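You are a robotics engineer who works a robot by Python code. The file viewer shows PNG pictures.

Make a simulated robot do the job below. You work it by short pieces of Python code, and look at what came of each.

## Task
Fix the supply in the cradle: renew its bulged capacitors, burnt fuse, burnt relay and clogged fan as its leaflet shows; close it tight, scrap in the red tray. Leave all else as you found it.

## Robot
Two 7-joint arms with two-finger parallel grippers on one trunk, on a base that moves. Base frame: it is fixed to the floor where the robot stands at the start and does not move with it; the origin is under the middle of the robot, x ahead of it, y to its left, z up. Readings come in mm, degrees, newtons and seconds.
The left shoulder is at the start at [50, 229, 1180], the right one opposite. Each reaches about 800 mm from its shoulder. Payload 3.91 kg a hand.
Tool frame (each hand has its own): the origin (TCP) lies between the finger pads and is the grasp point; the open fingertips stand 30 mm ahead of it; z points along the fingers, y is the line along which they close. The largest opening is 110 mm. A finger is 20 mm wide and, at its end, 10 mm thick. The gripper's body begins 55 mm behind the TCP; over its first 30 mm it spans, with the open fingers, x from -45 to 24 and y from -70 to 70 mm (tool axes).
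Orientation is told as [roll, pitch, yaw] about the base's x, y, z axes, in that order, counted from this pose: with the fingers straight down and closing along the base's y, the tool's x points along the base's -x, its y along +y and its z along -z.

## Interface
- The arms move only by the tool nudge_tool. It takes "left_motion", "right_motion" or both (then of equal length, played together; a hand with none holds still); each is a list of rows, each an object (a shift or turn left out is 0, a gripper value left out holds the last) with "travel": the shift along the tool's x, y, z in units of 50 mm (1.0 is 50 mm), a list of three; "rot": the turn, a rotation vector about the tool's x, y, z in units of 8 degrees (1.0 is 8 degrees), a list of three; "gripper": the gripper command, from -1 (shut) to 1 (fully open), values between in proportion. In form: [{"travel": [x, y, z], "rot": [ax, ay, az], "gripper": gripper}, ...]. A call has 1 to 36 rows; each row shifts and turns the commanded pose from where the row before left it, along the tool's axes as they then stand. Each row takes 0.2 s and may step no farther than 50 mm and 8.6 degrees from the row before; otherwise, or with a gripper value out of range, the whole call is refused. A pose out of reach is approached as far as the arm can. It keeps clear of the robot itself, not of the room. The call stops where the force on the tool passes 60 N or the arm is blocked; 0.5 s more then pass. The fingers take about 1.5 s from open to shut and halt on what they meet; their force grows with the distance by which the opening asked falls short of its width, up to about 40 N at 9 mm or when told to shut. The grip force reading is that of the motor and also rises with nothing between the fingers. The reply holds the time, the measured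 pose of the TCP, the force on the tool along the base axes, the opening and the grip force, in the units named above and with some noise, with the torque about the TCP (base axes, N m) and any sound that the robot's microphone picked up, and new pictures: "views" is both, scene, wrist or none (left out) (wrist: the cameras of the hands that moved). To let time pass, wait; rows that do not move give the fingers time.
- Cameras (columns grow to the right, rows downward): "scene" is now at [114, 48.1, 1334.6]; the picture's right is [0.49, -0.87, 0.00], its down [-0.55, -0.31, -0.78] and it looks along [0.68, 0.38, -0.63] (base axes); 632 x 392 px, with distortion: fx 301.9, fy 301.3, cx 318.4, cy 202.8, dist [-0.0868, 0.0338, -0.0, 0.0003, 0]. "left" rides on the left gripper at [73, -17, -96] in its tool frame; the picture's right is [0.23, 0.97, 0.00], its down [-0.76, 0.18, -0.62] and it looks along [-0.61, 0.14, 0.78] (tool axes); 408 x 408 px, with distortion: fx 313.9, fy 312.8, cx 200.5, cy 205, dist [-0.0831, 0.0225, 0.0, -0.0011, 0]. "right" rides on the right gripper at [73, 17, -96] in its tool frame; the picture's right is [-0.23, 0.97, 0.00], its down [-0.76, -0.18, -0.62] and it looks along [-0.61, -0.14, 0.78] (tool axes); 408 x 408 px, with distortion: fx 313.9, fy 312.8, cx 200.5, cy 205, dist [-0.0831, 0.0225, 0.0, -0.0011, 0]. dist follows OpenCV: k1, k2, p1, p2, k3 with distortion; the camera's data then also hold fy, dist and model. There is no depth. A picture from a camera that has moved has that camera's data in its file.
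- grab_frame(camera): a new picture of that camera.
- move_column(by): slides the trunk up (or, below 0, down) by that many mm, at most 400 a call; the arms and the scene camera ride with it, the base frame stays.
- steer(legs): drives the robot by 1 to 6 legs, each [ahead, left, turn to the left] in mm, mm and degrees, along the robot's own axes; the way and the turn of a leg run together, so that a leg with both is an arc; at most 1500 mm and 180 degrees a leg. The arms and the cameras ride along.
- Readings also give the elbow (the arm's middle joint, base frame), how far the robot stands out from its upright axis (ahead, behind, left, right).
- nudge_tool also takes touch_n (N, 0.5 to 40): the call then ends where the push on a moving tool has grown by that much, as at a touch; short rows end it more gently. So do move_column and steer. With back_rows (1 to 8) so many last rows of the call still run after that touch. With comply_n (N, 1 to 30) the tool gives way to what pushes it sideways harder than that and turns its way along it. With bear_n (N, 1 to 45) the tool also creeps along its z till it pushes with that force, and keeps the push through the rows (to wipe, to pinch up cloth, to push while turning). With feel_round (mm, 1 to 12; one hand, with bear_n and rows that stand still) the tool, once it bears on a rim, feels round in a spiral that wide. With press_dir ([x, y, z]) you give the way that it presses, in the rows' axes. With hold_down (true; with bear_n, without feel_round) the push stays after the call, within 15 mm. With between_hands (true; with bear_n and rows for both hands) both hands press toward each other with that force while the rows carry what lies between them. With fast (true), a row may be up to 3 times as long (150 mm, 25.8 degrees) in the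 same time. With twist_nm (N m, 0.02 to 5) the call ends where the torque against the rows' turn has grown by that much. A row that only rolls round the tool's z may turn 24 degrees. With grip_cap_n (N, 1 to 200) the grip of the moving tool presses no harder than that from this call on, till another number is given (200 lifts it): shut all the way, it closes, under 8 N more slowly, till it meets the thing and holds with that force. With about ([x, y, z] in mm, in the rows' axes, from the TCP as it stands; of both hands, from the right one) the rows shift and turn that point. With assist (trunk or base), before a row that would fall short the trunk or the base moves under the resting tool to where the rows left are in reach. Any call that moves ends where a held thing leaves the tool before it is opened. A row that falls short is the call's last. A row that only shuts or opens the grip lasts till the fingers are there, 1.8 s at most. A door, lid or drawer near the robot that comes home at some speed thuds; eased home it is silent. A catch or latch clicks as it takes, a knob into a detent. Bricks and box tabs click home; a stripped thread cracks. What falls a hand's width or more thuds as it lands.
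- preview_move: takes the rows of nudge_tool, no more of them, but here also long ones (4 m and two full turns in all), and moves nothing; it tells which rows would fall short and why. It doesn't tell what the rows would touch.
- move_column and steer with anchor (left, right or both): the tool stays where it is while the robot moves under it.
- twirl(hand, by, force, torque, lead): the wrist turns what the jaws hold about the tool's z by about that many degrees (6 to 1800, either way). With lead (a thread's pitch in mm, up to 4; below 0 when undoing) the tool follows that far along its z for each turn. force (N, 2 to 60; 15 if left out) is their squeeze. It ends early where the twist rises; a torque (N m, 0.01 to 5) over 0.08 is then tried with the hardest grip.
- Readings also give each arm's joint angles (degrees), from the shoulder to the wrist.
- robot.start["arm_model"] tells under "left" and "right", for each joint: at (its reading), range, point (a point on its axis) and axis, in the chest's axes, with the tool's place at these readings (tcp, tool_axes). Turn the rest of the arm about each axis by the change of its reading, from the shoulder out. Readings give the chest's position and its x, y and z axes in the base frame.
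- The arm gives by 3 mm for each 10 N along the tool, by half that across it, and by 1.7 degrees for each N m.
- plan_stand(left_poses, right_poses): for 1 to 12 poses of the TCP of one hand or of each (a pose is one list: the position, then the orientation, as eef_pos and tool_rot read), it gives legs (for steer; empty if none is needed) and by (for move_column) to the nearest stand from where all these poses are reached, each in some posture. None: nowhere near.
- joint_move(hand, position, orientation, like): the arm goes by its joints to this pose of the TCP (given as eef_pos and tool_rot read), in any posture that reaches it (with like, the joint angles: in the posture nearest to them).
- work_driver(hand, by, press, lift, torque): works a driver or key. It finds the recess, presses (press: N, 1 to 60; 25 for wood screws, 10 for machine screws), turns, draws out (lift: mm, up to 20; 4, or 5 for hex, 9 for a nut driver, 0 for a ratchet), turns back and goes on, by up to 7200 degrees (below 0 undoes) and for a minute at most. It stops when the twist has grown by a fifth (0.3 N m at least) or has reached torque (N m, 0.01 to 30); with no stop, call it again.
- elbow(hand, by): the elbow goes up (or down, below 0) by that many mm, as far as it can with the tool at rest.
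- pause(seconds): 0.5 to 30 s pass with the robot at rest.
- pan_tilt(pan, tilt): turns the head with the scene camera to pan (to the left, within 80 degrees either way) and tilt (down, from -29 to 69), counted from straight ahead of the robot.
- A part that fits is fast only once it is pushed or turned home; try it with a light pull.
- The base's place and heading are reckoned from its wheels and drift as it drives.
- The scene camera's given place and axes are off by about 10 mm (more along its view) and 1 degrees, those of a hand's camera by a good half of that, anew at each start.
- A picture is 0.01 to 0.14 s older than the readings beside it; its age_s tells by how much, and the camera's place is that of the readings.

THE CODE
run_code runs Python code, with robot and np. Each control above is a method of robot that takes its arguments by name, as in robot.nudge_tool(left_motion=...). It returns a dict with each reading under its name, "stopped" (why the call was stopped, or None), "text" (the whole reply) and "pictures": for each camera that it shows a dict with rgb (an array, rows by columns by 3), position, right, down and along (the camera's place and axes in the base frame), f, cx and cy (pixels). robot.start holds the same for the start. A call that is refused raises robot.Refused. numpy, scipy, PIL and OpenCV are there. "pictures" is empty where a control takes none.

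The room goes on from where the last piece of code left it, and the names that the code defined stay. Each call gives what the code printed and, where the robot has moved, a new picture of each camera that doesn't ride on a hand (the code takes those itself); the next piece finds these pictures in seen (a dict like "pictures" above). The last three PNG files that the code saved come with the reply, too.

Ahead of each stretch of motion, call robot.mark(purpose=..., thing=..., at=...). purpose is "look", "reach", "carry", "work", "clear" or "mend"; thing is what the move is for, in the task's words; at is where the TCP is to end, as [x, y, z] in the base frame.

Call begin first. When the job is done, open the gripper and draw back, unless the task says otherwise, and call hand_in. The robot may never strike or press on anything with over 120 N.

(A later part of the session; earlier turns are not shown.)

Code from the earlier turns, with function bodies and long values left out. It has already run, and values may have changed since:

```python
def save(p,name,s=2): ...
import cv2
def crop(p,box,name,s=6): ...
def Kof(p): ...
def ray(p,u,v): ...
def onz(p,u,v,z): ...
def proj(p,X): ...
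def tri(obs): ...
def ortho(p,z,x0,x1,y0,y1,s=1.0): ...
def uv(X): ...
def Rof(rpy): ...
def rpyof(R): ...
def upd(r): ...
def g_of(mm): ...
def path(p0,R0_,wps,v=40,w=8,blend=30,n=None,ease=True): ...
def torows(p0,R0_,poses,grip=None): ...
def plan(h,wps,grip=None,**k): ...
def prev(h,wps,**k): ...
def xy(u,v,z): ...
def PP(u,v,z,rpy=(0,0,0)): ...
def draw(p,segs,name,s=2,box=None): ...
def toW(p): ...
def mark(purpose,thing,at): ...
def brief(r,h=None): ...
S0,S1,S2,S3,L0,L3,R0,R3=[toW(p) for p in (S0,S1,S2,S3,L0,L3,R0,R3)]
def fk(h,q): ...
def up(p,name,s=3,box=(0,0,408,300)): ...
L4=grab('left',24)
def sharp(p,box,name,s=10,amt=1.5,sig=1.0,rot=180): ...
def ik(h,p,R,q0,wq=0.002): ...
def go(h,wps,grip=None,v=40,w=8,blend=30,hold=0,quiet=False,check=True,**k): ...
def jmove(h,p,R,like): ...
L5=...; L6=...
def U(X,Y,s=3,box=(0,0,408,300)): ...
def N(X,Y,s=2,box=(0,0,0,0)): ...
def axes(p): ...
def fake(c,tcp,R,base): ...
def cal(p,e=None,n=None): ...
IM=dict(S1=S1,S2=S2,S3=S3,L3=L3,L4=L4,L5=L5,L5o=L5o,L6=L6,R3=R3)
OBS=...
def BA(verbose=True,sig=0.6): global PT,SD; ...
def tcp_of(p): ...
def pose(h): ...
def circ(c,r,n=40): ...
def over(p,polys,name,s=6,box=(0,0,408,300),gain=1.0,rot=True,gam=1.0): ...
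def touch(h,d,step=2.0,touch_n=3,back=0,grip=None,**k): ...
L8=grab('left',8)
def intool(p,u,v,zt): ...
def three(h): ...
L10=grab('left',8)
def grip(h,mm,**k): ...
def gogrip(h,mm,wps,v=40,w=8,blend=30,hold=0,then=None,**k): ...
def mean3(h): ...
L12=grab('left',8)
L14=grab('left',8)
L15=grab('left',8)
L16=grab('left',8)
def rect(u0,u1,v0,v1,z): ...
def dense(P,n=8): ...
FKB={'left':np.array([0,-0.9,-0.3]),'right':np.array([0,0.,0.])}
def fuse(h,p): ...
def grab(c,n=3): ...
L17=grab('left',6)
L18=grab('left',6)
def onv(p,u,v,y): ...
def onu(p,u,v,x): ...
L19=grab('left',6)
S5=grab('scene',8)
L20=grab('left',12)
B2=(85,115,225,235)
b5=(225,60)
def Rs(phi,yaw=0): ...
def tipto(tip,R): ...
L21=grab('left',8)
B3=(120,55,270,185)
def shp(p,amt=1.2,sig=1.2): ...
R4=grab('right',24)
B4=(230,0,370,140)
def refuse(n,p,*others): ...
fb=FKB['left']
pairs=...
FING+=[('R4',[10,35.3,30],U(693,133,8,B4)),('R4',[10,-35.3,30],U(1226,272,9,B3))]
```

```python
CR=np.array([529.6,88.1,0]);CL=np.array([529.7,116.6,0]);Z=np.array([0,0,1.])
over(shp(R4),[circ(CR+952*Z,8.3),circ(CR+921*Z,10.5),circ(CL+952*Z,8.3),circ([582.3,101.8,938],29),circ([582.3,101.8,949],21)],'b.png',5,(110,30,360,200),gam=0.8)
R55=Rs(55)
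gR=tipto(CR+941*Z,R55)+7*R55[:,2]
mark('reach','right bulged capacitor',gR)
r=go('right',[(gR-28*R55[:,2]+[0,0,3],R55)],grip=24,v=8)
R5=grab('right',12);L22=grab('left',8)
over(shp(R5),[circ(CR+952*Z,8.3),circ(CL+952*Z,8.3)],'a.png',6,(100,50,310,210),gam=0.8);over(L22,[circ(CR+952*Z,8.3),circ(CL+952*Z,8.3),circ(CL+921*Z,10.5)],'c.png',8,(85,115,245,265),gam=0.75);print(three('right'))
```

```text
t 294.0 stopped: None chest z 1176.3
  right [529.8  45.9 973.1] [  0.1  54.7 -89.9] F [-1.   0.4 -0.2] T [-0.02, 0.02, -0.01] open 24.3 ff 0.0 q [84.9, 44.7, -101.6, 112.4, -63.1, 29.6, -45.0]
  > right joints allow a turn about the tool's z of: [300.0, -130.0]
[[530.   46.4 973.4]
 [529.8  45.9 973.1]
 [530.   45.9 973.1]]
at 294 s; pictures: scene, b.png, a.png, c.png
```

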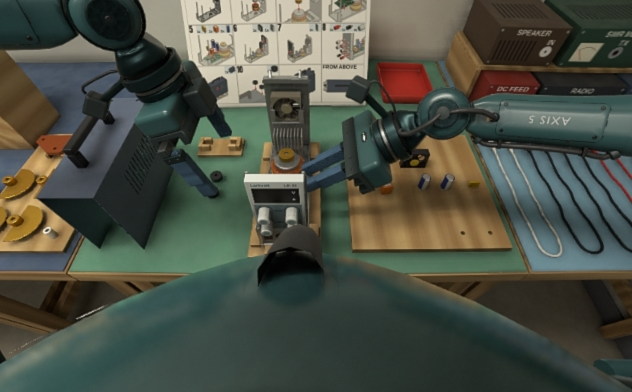

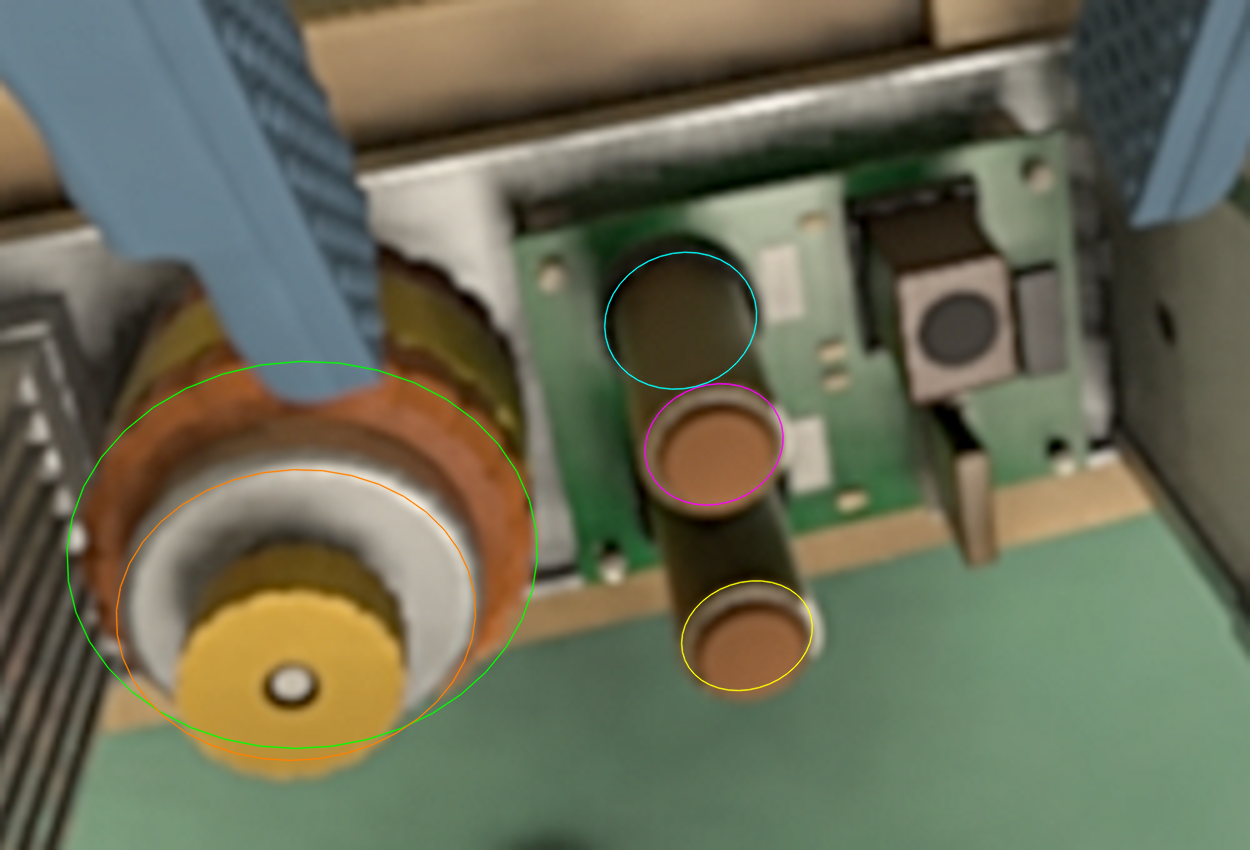

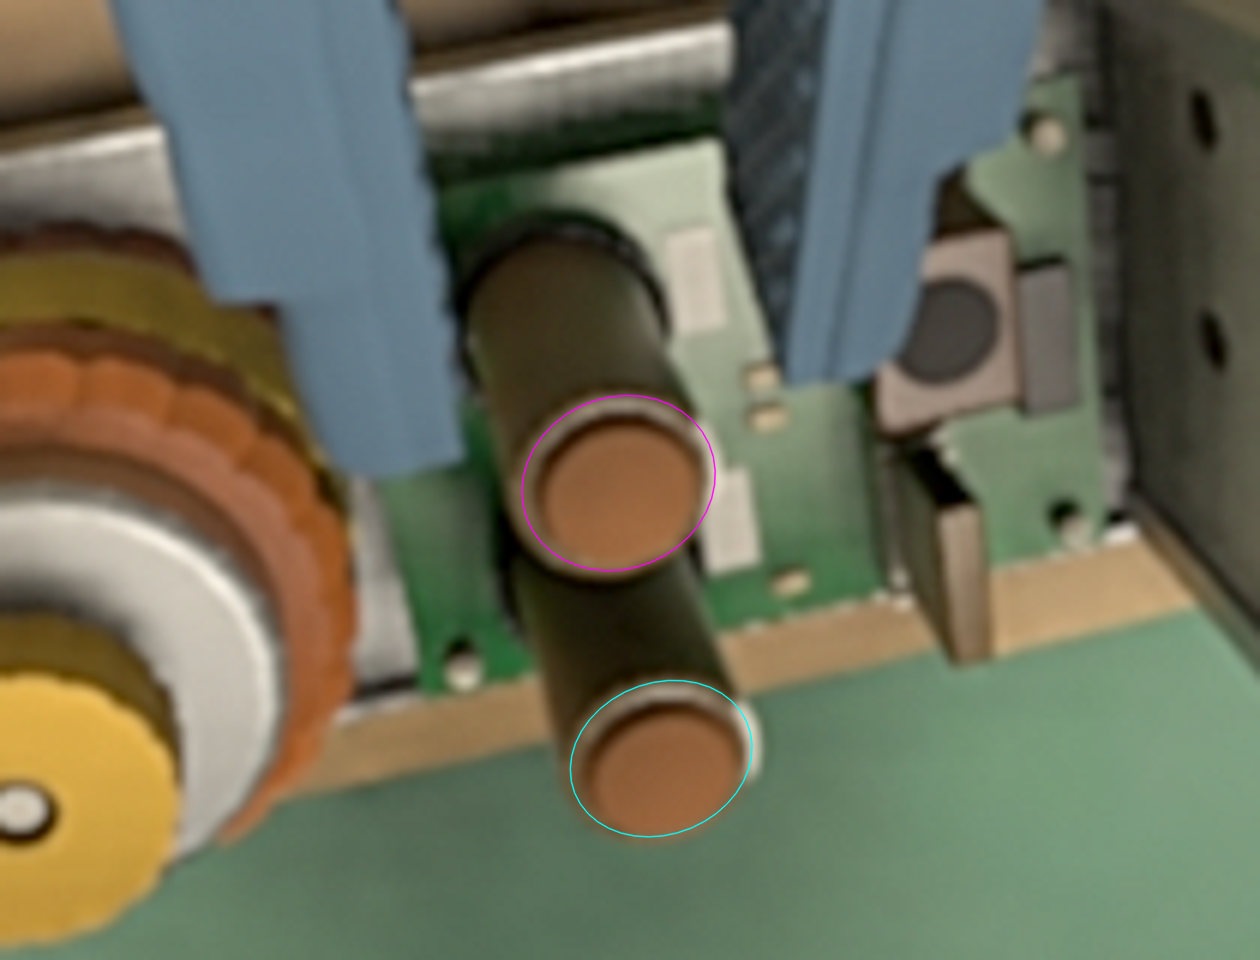

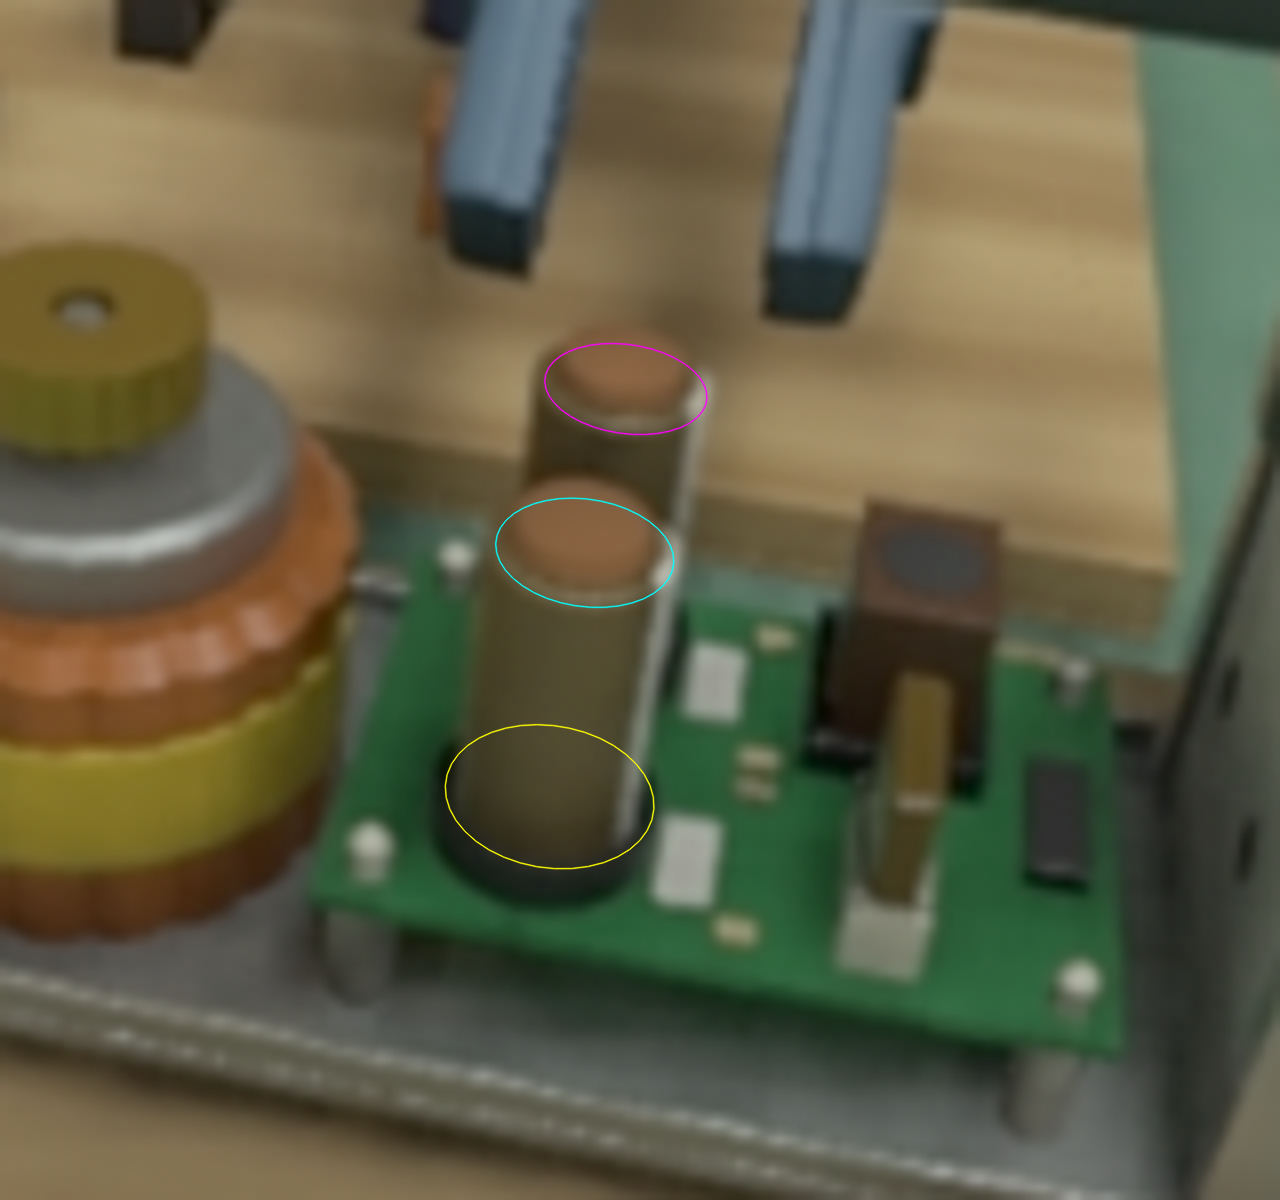

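```python
BR=(100,50,310,210);BL=(85,115,245,265)
def look2(pr=[],pl=None,nr=12,br=None,bl=None):
    a=grab('right',nr);b=grab('left',8)
    over(shp(a),pr,'a.png',6,br or BR,gam=0.8);over(b,pr if pl is None else pl,'b.png',8,bl or BL,gam=0.75);return a,b
r=go('right',[(gR,R55)],v=5,touch_n=5)
assert r['stopped'] is None
r=grip('right',0,grip_cap_n=30);brief(r,'right')
G_capR=pose('right');R6=grab('right',12);over(shp(R6),[circ(CR+952*Z,8.3)],'c.png',6,BR,gam=0.8)
mark('work','right bulged capacitor: pull out',gR+[0,0,16])
r=touch('right',[0,0,16],step=1.5,touch_n=22)
R7,L23=look2([circ(CR+921*Z,10.5)])
```

```text
t 296.0 stopped: None chest z 1176.3
  right [530.1  69.1 954.7] [ -0.   55.2 -90. ] F [-0.3 -0.7 -0.3] T [0.02, 0.03, -0.02] open 24.3 ff 0.0 q [83.1, 40.3, -103.1, 110.1, -65.6, 26.1, -43.4]
  > right joints allow a turn about the tool's z of: [310.0, -130.0]
t 296.8 stopped: None chest z 1176.3
  right [530.6  68.3 954.1] [  0.   55.2 -90. ] F [-0.4  1.   0.4] T [0.04, 0.02, 0.01] open 16.4 ff 27.4 q [83.0, 40.3, -103.0, 110.0, -65.6, 26.1, -43.5]
  > left_mean force: [0.09, -0.12, 0.19]
  > right_mean force: [0.11, -0.38, 0.21]
  > right joints allow a turn about the tool's z of: [310.0, -130.0]
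t 299.3 stopped: None chest z 1176.3
  right [530.1  68.7 970.1] [ -0.   55.2 -90. ] F [-0.1 -0.8  0.1] T [-0.02, 0.01, -0.01] open 16.4 ff 28.0 q [85.1, 40.7, -102.5, 111.1, -65.4, 27.1, -41.4]
  > right joints allow a turn about the tool's z of: [310.0, -140.0]
  > heard: pop
at 299 s; pictures: scene, c.png, a.png, b.png
```

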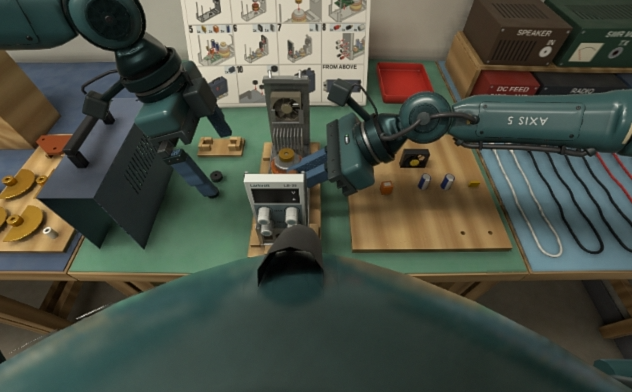

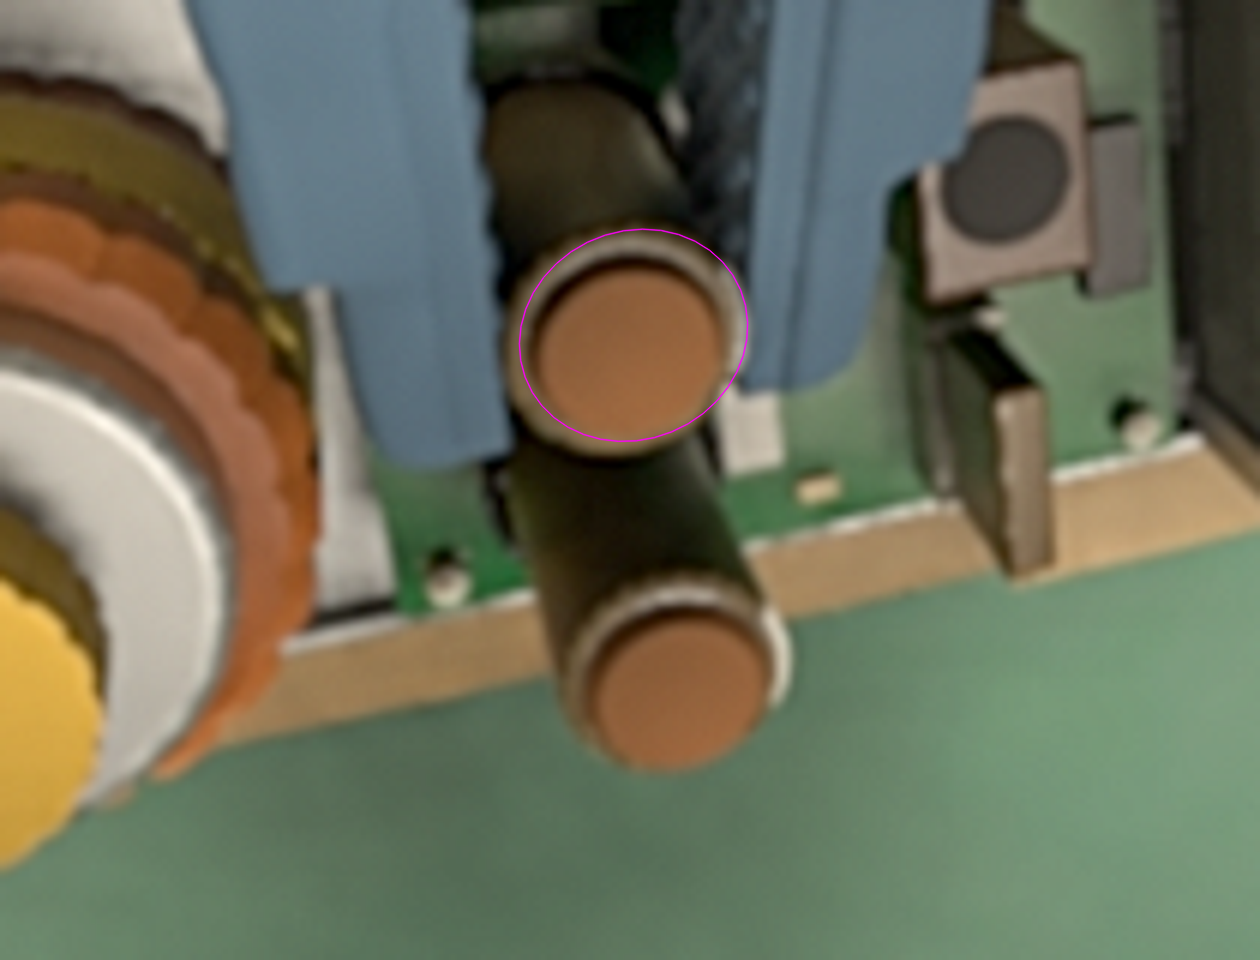

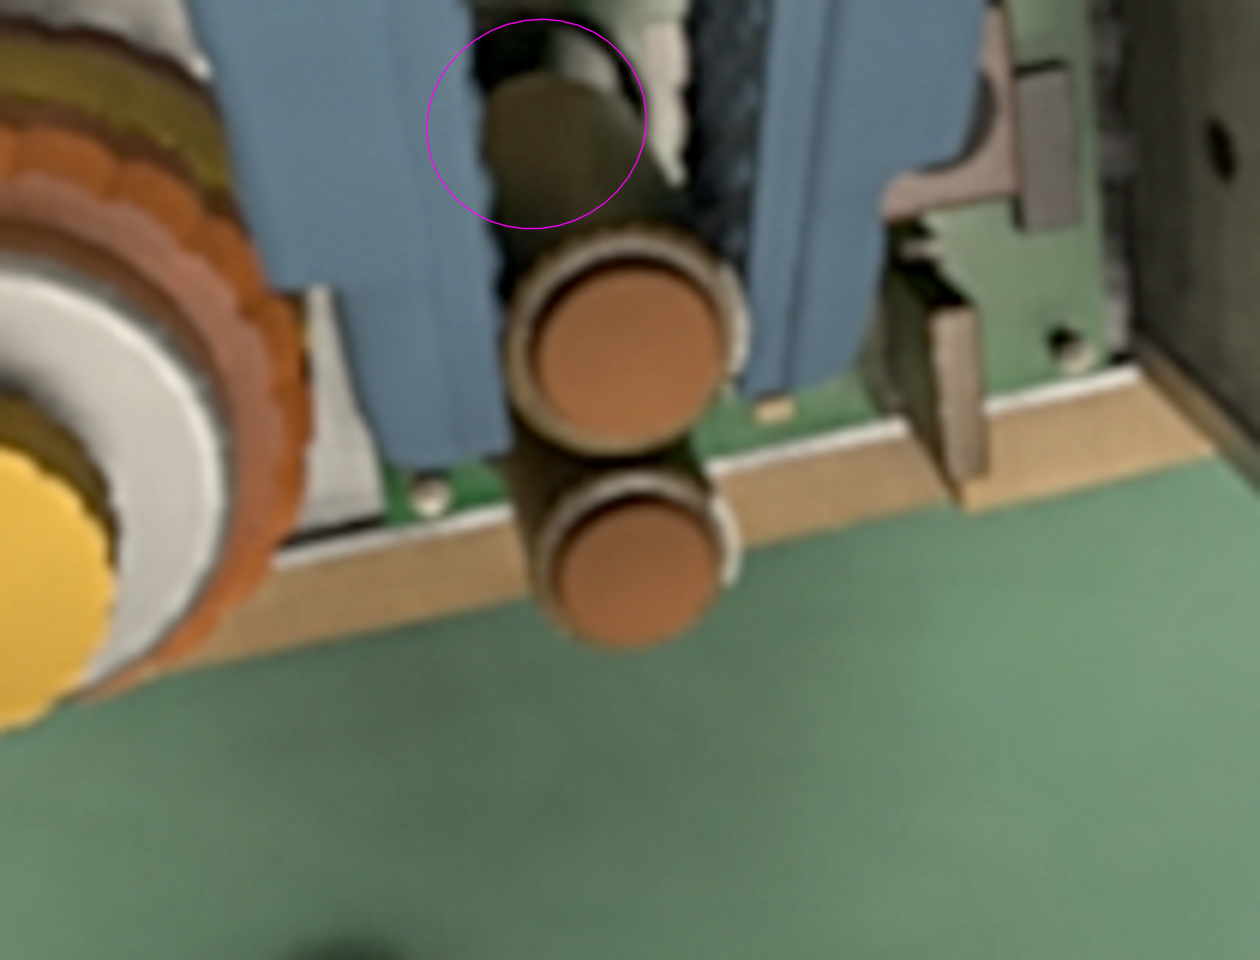

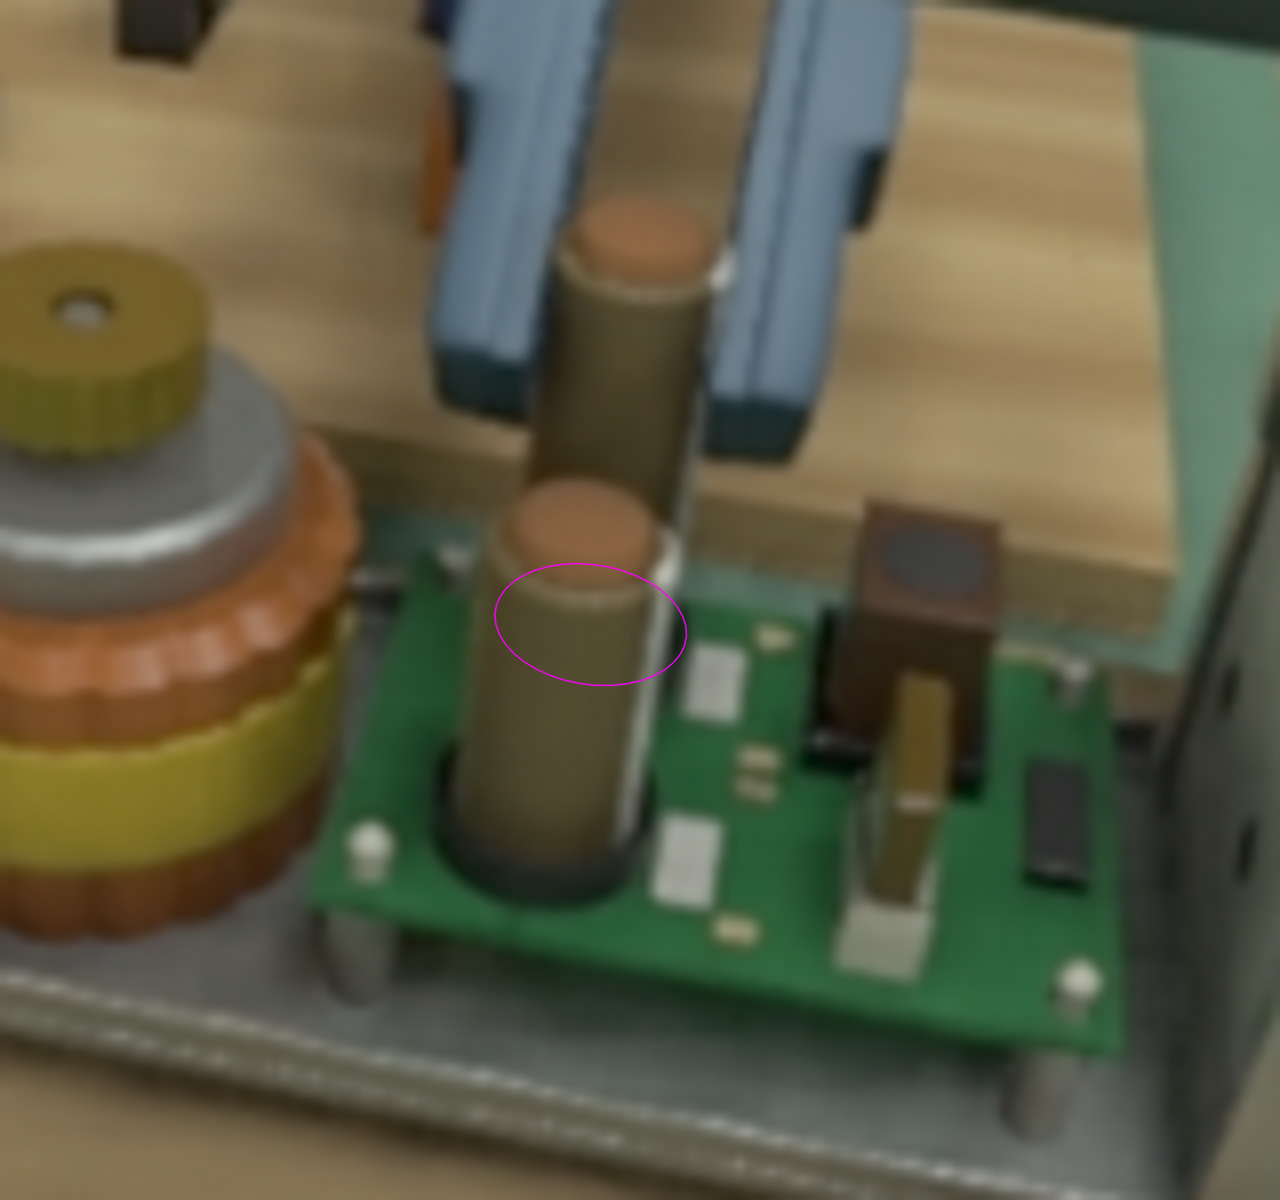

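```python
bt=(335,50,500,210)
over(S5,[],'a.png',8,bt,gam=0.9)
over(L18,[],'b.png',6,(0,0,130,245),gam=0.8)
over(shp(R3),[],'c.png',7,(150,90,340,215),gam=0.8)
```

```text
at 299 s; pictures: a.png, b.png, c.png
```

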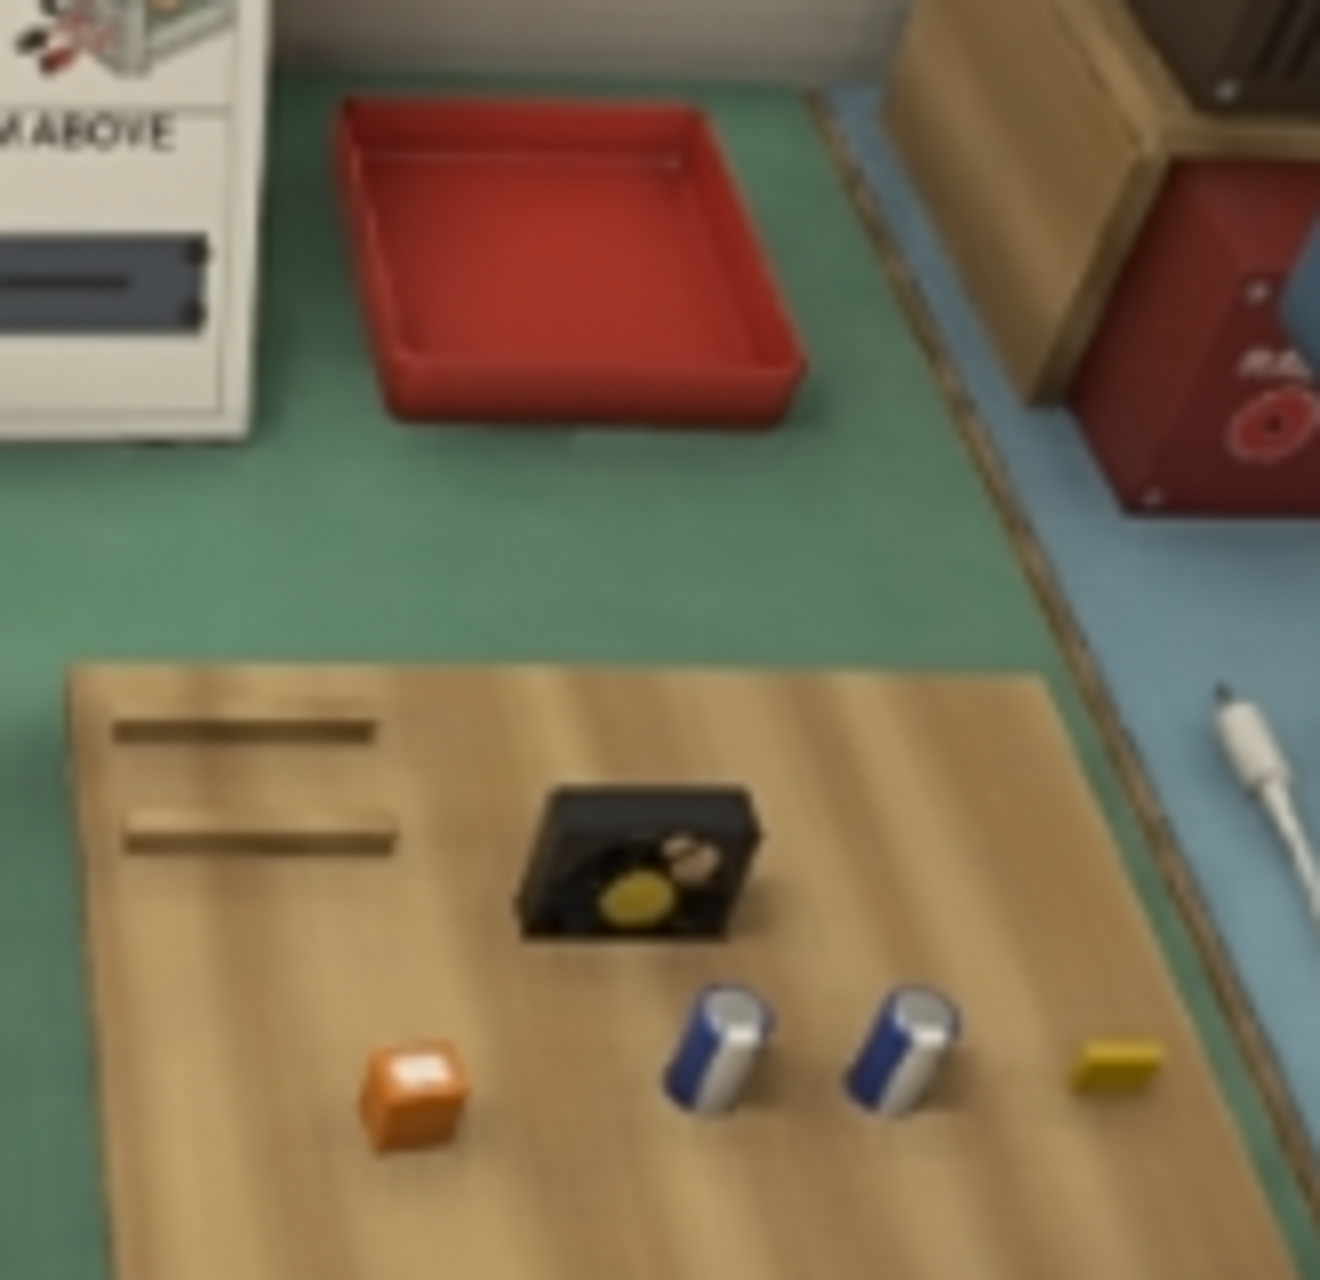

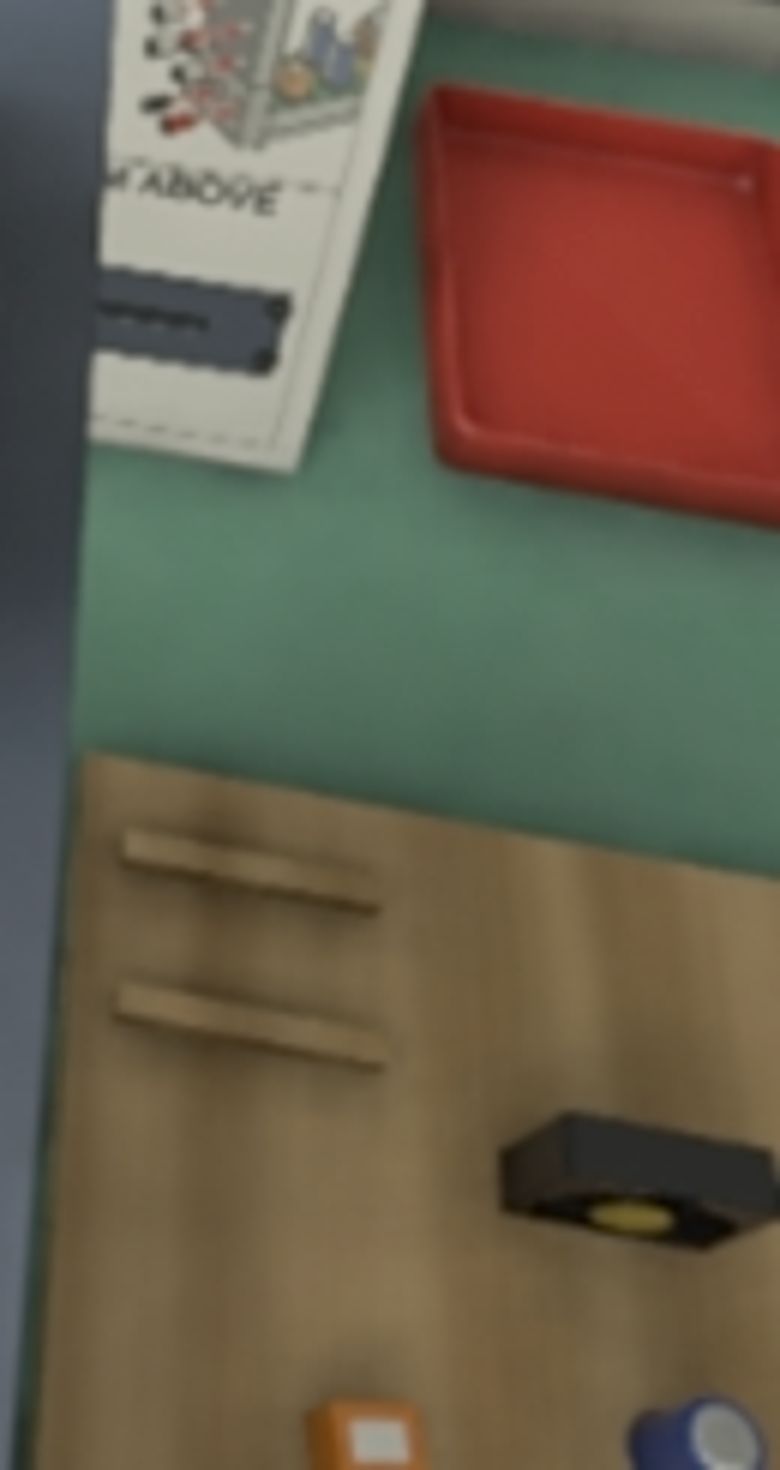

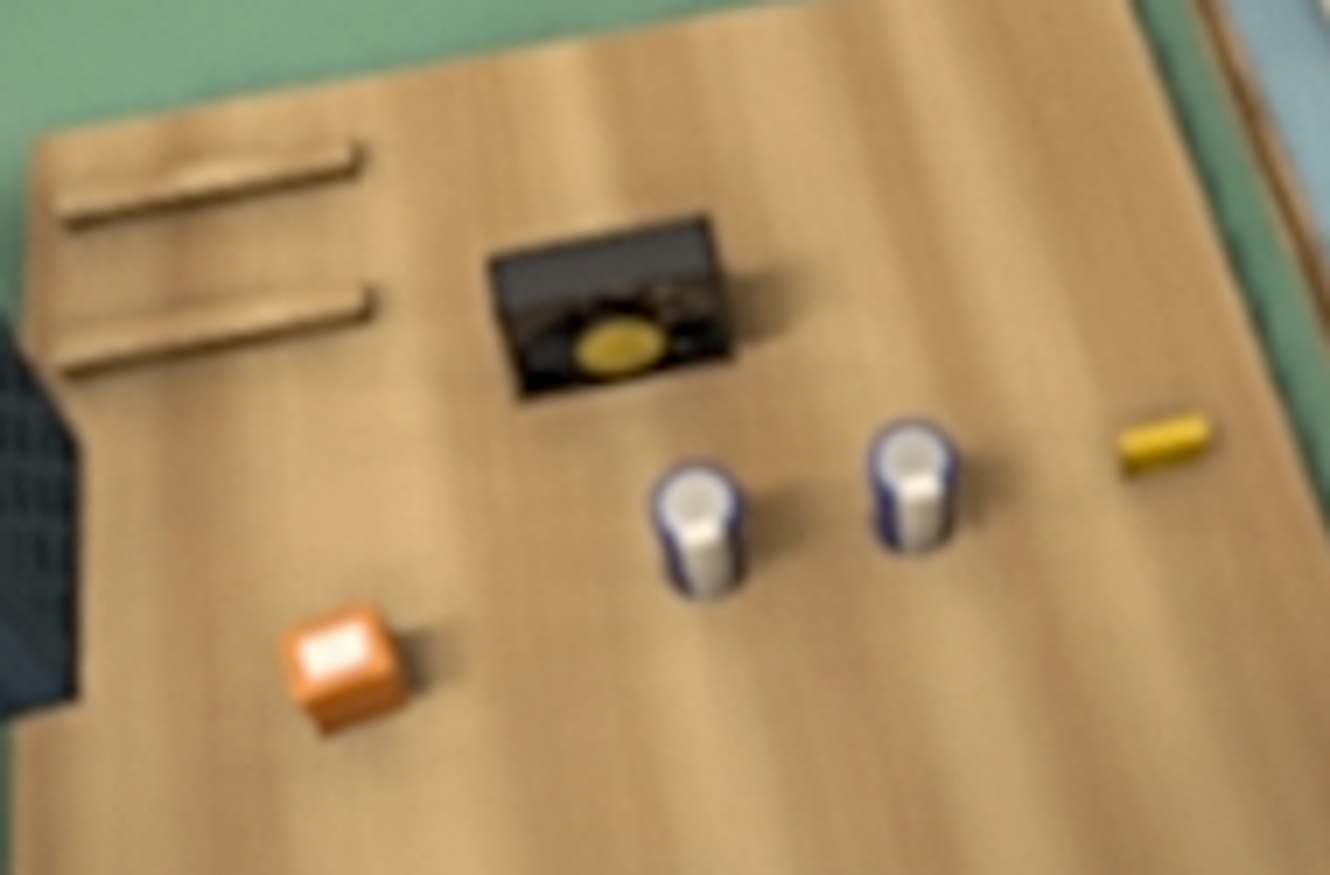

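```python
b18=(0,0,130,245);br3=(150,90,340,215)
IM['L18']=L18
s5=lambda X,Y:N(X,Y,8,bt)
r3=lambda X,Y:U(X,Y,7,br3)
l18=lambda X,Y:U(X,Y,6,b18)
OBS['bBL'].update(S5=s5(69,662),L18=l18(82,748),R3=r3(37,135))
OBS['leafBR'].update(S5=s5(248,437),L18=l18(294,473))
OBS['sprel'].update(S5=s5(421,1070),L18=l18(379,1440),R3=r3(334,651));del OBS['sprel']['S3']
OBS['sp1']=dict(S5=s5(736,1010),L18=l18(724,1436),R3=r3(697,497))
OBS['sp2']=dict(S5=s5(923,1010),R3=r3(913,454))
OBS['spfuse']=dict(S5=s5(1123,1050),R3=r3(1165,433))
OBS['fanRL']=dict(S5=s5(553,787),L18=l18(570,1111),R3=r3(488,259))
OBS['fanRR']=dict(S5=s5(750,790),L18=l18(770,1150),R3=r3(707,214))
OBS['fanFLb']=dict(S5=s5(523,941),L18=l18(501,1212),R3=r3(520,401))
OBS['fanFRb']=dict(S5=s5(727,941),L18=l18(710,1250),R3=r3(734,355))
OBS['fanlab']=dict(S5=s5(637,898),L18=l18(632,1217),R3=r3(620,346))
OBS['trayRL']=dict(S5=s5(341,98),L18=l18(432,85))
BA(False)
for k in ['sprel','sp1','sp2','spfuse','fanRL','fanRR','fanFLb','fanFRb','fanlab','trayRL','bBL','leafBR','capR','capL','relay']: print(k,PT[k],SD[k])
q=cal(S5)
print('tray base',[onz(q,*s5(*x),859) for x in [(392,423),(780,428)]])
for z in (885,890):print('rim',[onz(q,*s5(*x),z) for x in [(385,365),(808,368),(706,106),(336,98)]])
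print('shelf',onz(q,*s5(1030,405),859),onz(q,*s5(1125,516),859),onv(q,*s5(1150,120),-320))
```

```text
scene [6.57, 4.13, -17.7, -0.22, 0.54, 0.14] [1.6, 2.23, 1.57, 0.23, 0.16, 0.16]
left [0.34, -1.63, -2.4, -0.8, -0.0, 0.13] [0.38, 0.51, 0.87, 0.11, 0.1, 0.1]
right [-3.69, 2.66, -5.09, -0.15, -0.33, 0.04] [0.91, 0.93, 1.34, 0.21, 0.22, 0.22]
sprel [569.8 -77.8 895.6] [0.8 0.9 1.5]
sp1 [ 584.9 -152.9  899.2] [1.2 1.2 2.1]
sp2 [ 584.4 -197.6  899.9] [2.3 1.4 3.4]
spfuse [ 584.7 -252.5  885.4] [2.6 1.9 3.9]
fanRL [ 645.5 -118.6  910.8] [1.4 1.1 2.2]
fanRR [ 646.  -166.1  910.4] [1.5 1.3 2.2]
fanFLb [ 631.7 -117.5  871.6] [1.5 1.2 2.4]
fanFRb [ 631.  -167.2  874.6] [1.5 1.4 2.6]
fanlab [ 631.4 -142.2  887.7] [1.4 1.2 2.3]
trayRL [1018.2 -118.5  882.3] [8.  2.9 6.4]
bBL [734.4  -8.2 870.6] [1.4 0.8 2. ]
leafBR [851.6 -70.4 861.7] [1.7 1.2 2. ]
capR [529.8  88.  954.9] [0.6 0.7 0.9]
capL [529.8 116.4 954.7] [0.5 0.7 0.9]
relay [495.2  88.1 937.8] [0.6 0.8 1. ]
tray base [array([ 863.1, -118.5,  859. ]), array([ 863.8, -243. ,  859. ])]
rim [array([ 856.1, -110.8,  885. ]), array([ 858.4, -242.6,  885. ]), array([1012.4, -245.3,  885. ]), array([1012.8, -115.8,  885. ])]
rim [array([ 848.8, -108.9,  890. ]), array([ 851.1, -239.2,  890. ]), array([1003.3, -241.8,  890. ]), array([1003.6, -113.9,  890. ])]
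shelf [ 879.  -329.7  859. ] [ 822.7 -342.8  859. ] [ 865.7 -320.   965. ]
at 299 s; pictures: none, as the robot has not moved
```

```python
RT=Rs(55,-85)
def gpt(pt,R,beyond): return tipto(pt,R)+beyond*R[:,2]
tA=gpt([912,-142,886],RT,7)
mark('carry','bulged capacitor to the red tray',tA)
r=go('right',[([532,10,1000],R55),([720,-140,1005],Rs(55,-58)),(tA+[-15,0,65],RT),(tA+[0,0,14],RT)],blend=60,v=40,w=7)
R8=grab('right',8);over(shp(R8),[dense(rect(860,1013,-244,-113,886))],'a.png',3,gam=0.8)
```

```text
t 303.2 stopped: None chest z 1172.7
  right [ 893.4 -142.5  914.2] [  -0.1   55.  -175.2] F [ 0.5 -1.1 -0.2] T [-0.01, -0.01, -0.02] open 16.4 ff 27.5 q [80.2, 18.6, -104.2, 42.0, -124.2, 23.3, 49.5]
  > right joints allow a turn about the tool's z of: [160.0, -250.0]
at 303 s; pictures: scene, a.png
```

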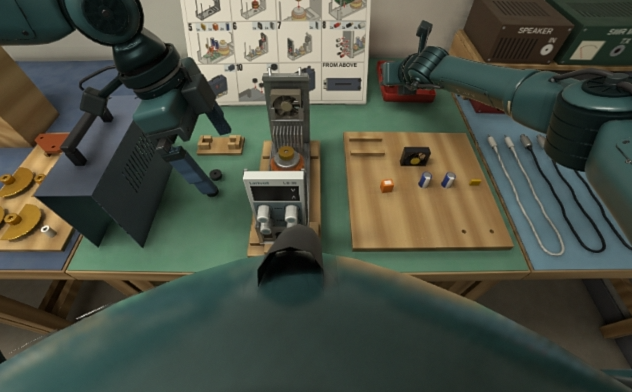

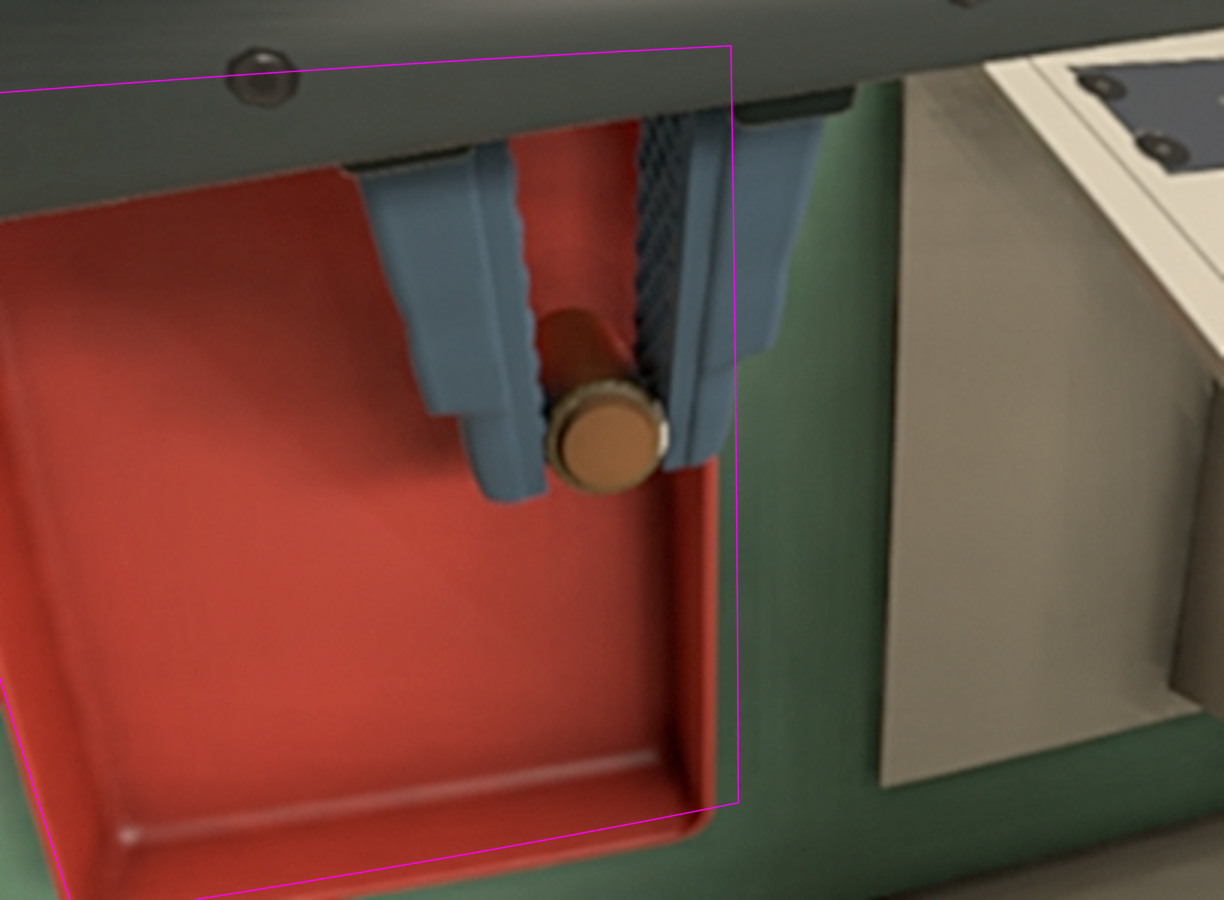

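```python
r=touch('right',[0,-3,-20],step=2.5,touch_n=3)
p,R=pose('right')
mark('clear','bulged capacitor in the red tray',p+[-25,0,50])
grip('right',23)
R62=Rs(62);gL=gpt(CL+[0.2,0,943],R62,6)
mark('reach','left bulged capacitor',gL)
r=go('right',[(p+[-22,0,50],R),([720,-140,1005],Rs(57,-58)),([531,0,1000],R62),(gL-28*R62[:,2]+[0,0,4],R62)],blend=50,v=40,w=7)
R9,L24=look2([circ(CL+952*Z,8.5),circ(CR+921*Z,10.5)]);print(three('right'))
```

```text
t 305.2 stopped: stopped in row 8 (right hand): the force on the tool changed by as much as was asked; the commanded pose now lies on the row's line, as far along as the tool got chest z 1172.7
  right [ 892.8 -144.3  902.6] [  -0.1   54.9 -175.3] F [-0.4  0.3  0.5] T [-0.02, 0.01, -0.03] open 16.4 ff 27.9 q [78.8, 18.1, -103.9, 40.4, -124.7, 22.2, 49.4]
  > right joints allow a turn about the tool's z of: [160.0, -250.0]
  > stopped in row 8 (right hand): the force on the tool changed by as much as was asked; the commanded pose now lies on the row's line, as far along as the tool got
t 310.1 stopped: None chest z 1179.4
  right [529.8  69.1 971.1] [ -0.   61.7 -89.7] F [-0.2  0.3  0.2] T [-0.04, -0.02, 0.02] open 22.6 ff 0.0 q [78.5, 42.6, -98.3, 110.2, -57.2, 25.2, -53.8]
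  > right joints allow a turn about the tool's z of: [320.0, -130.0]
[[530.5  70.  971.4]
 [529.8  69.1 971.1]
 [529.8  68.8 971.4]]
at 310 s; pictures: scene, a.png, b.png
```

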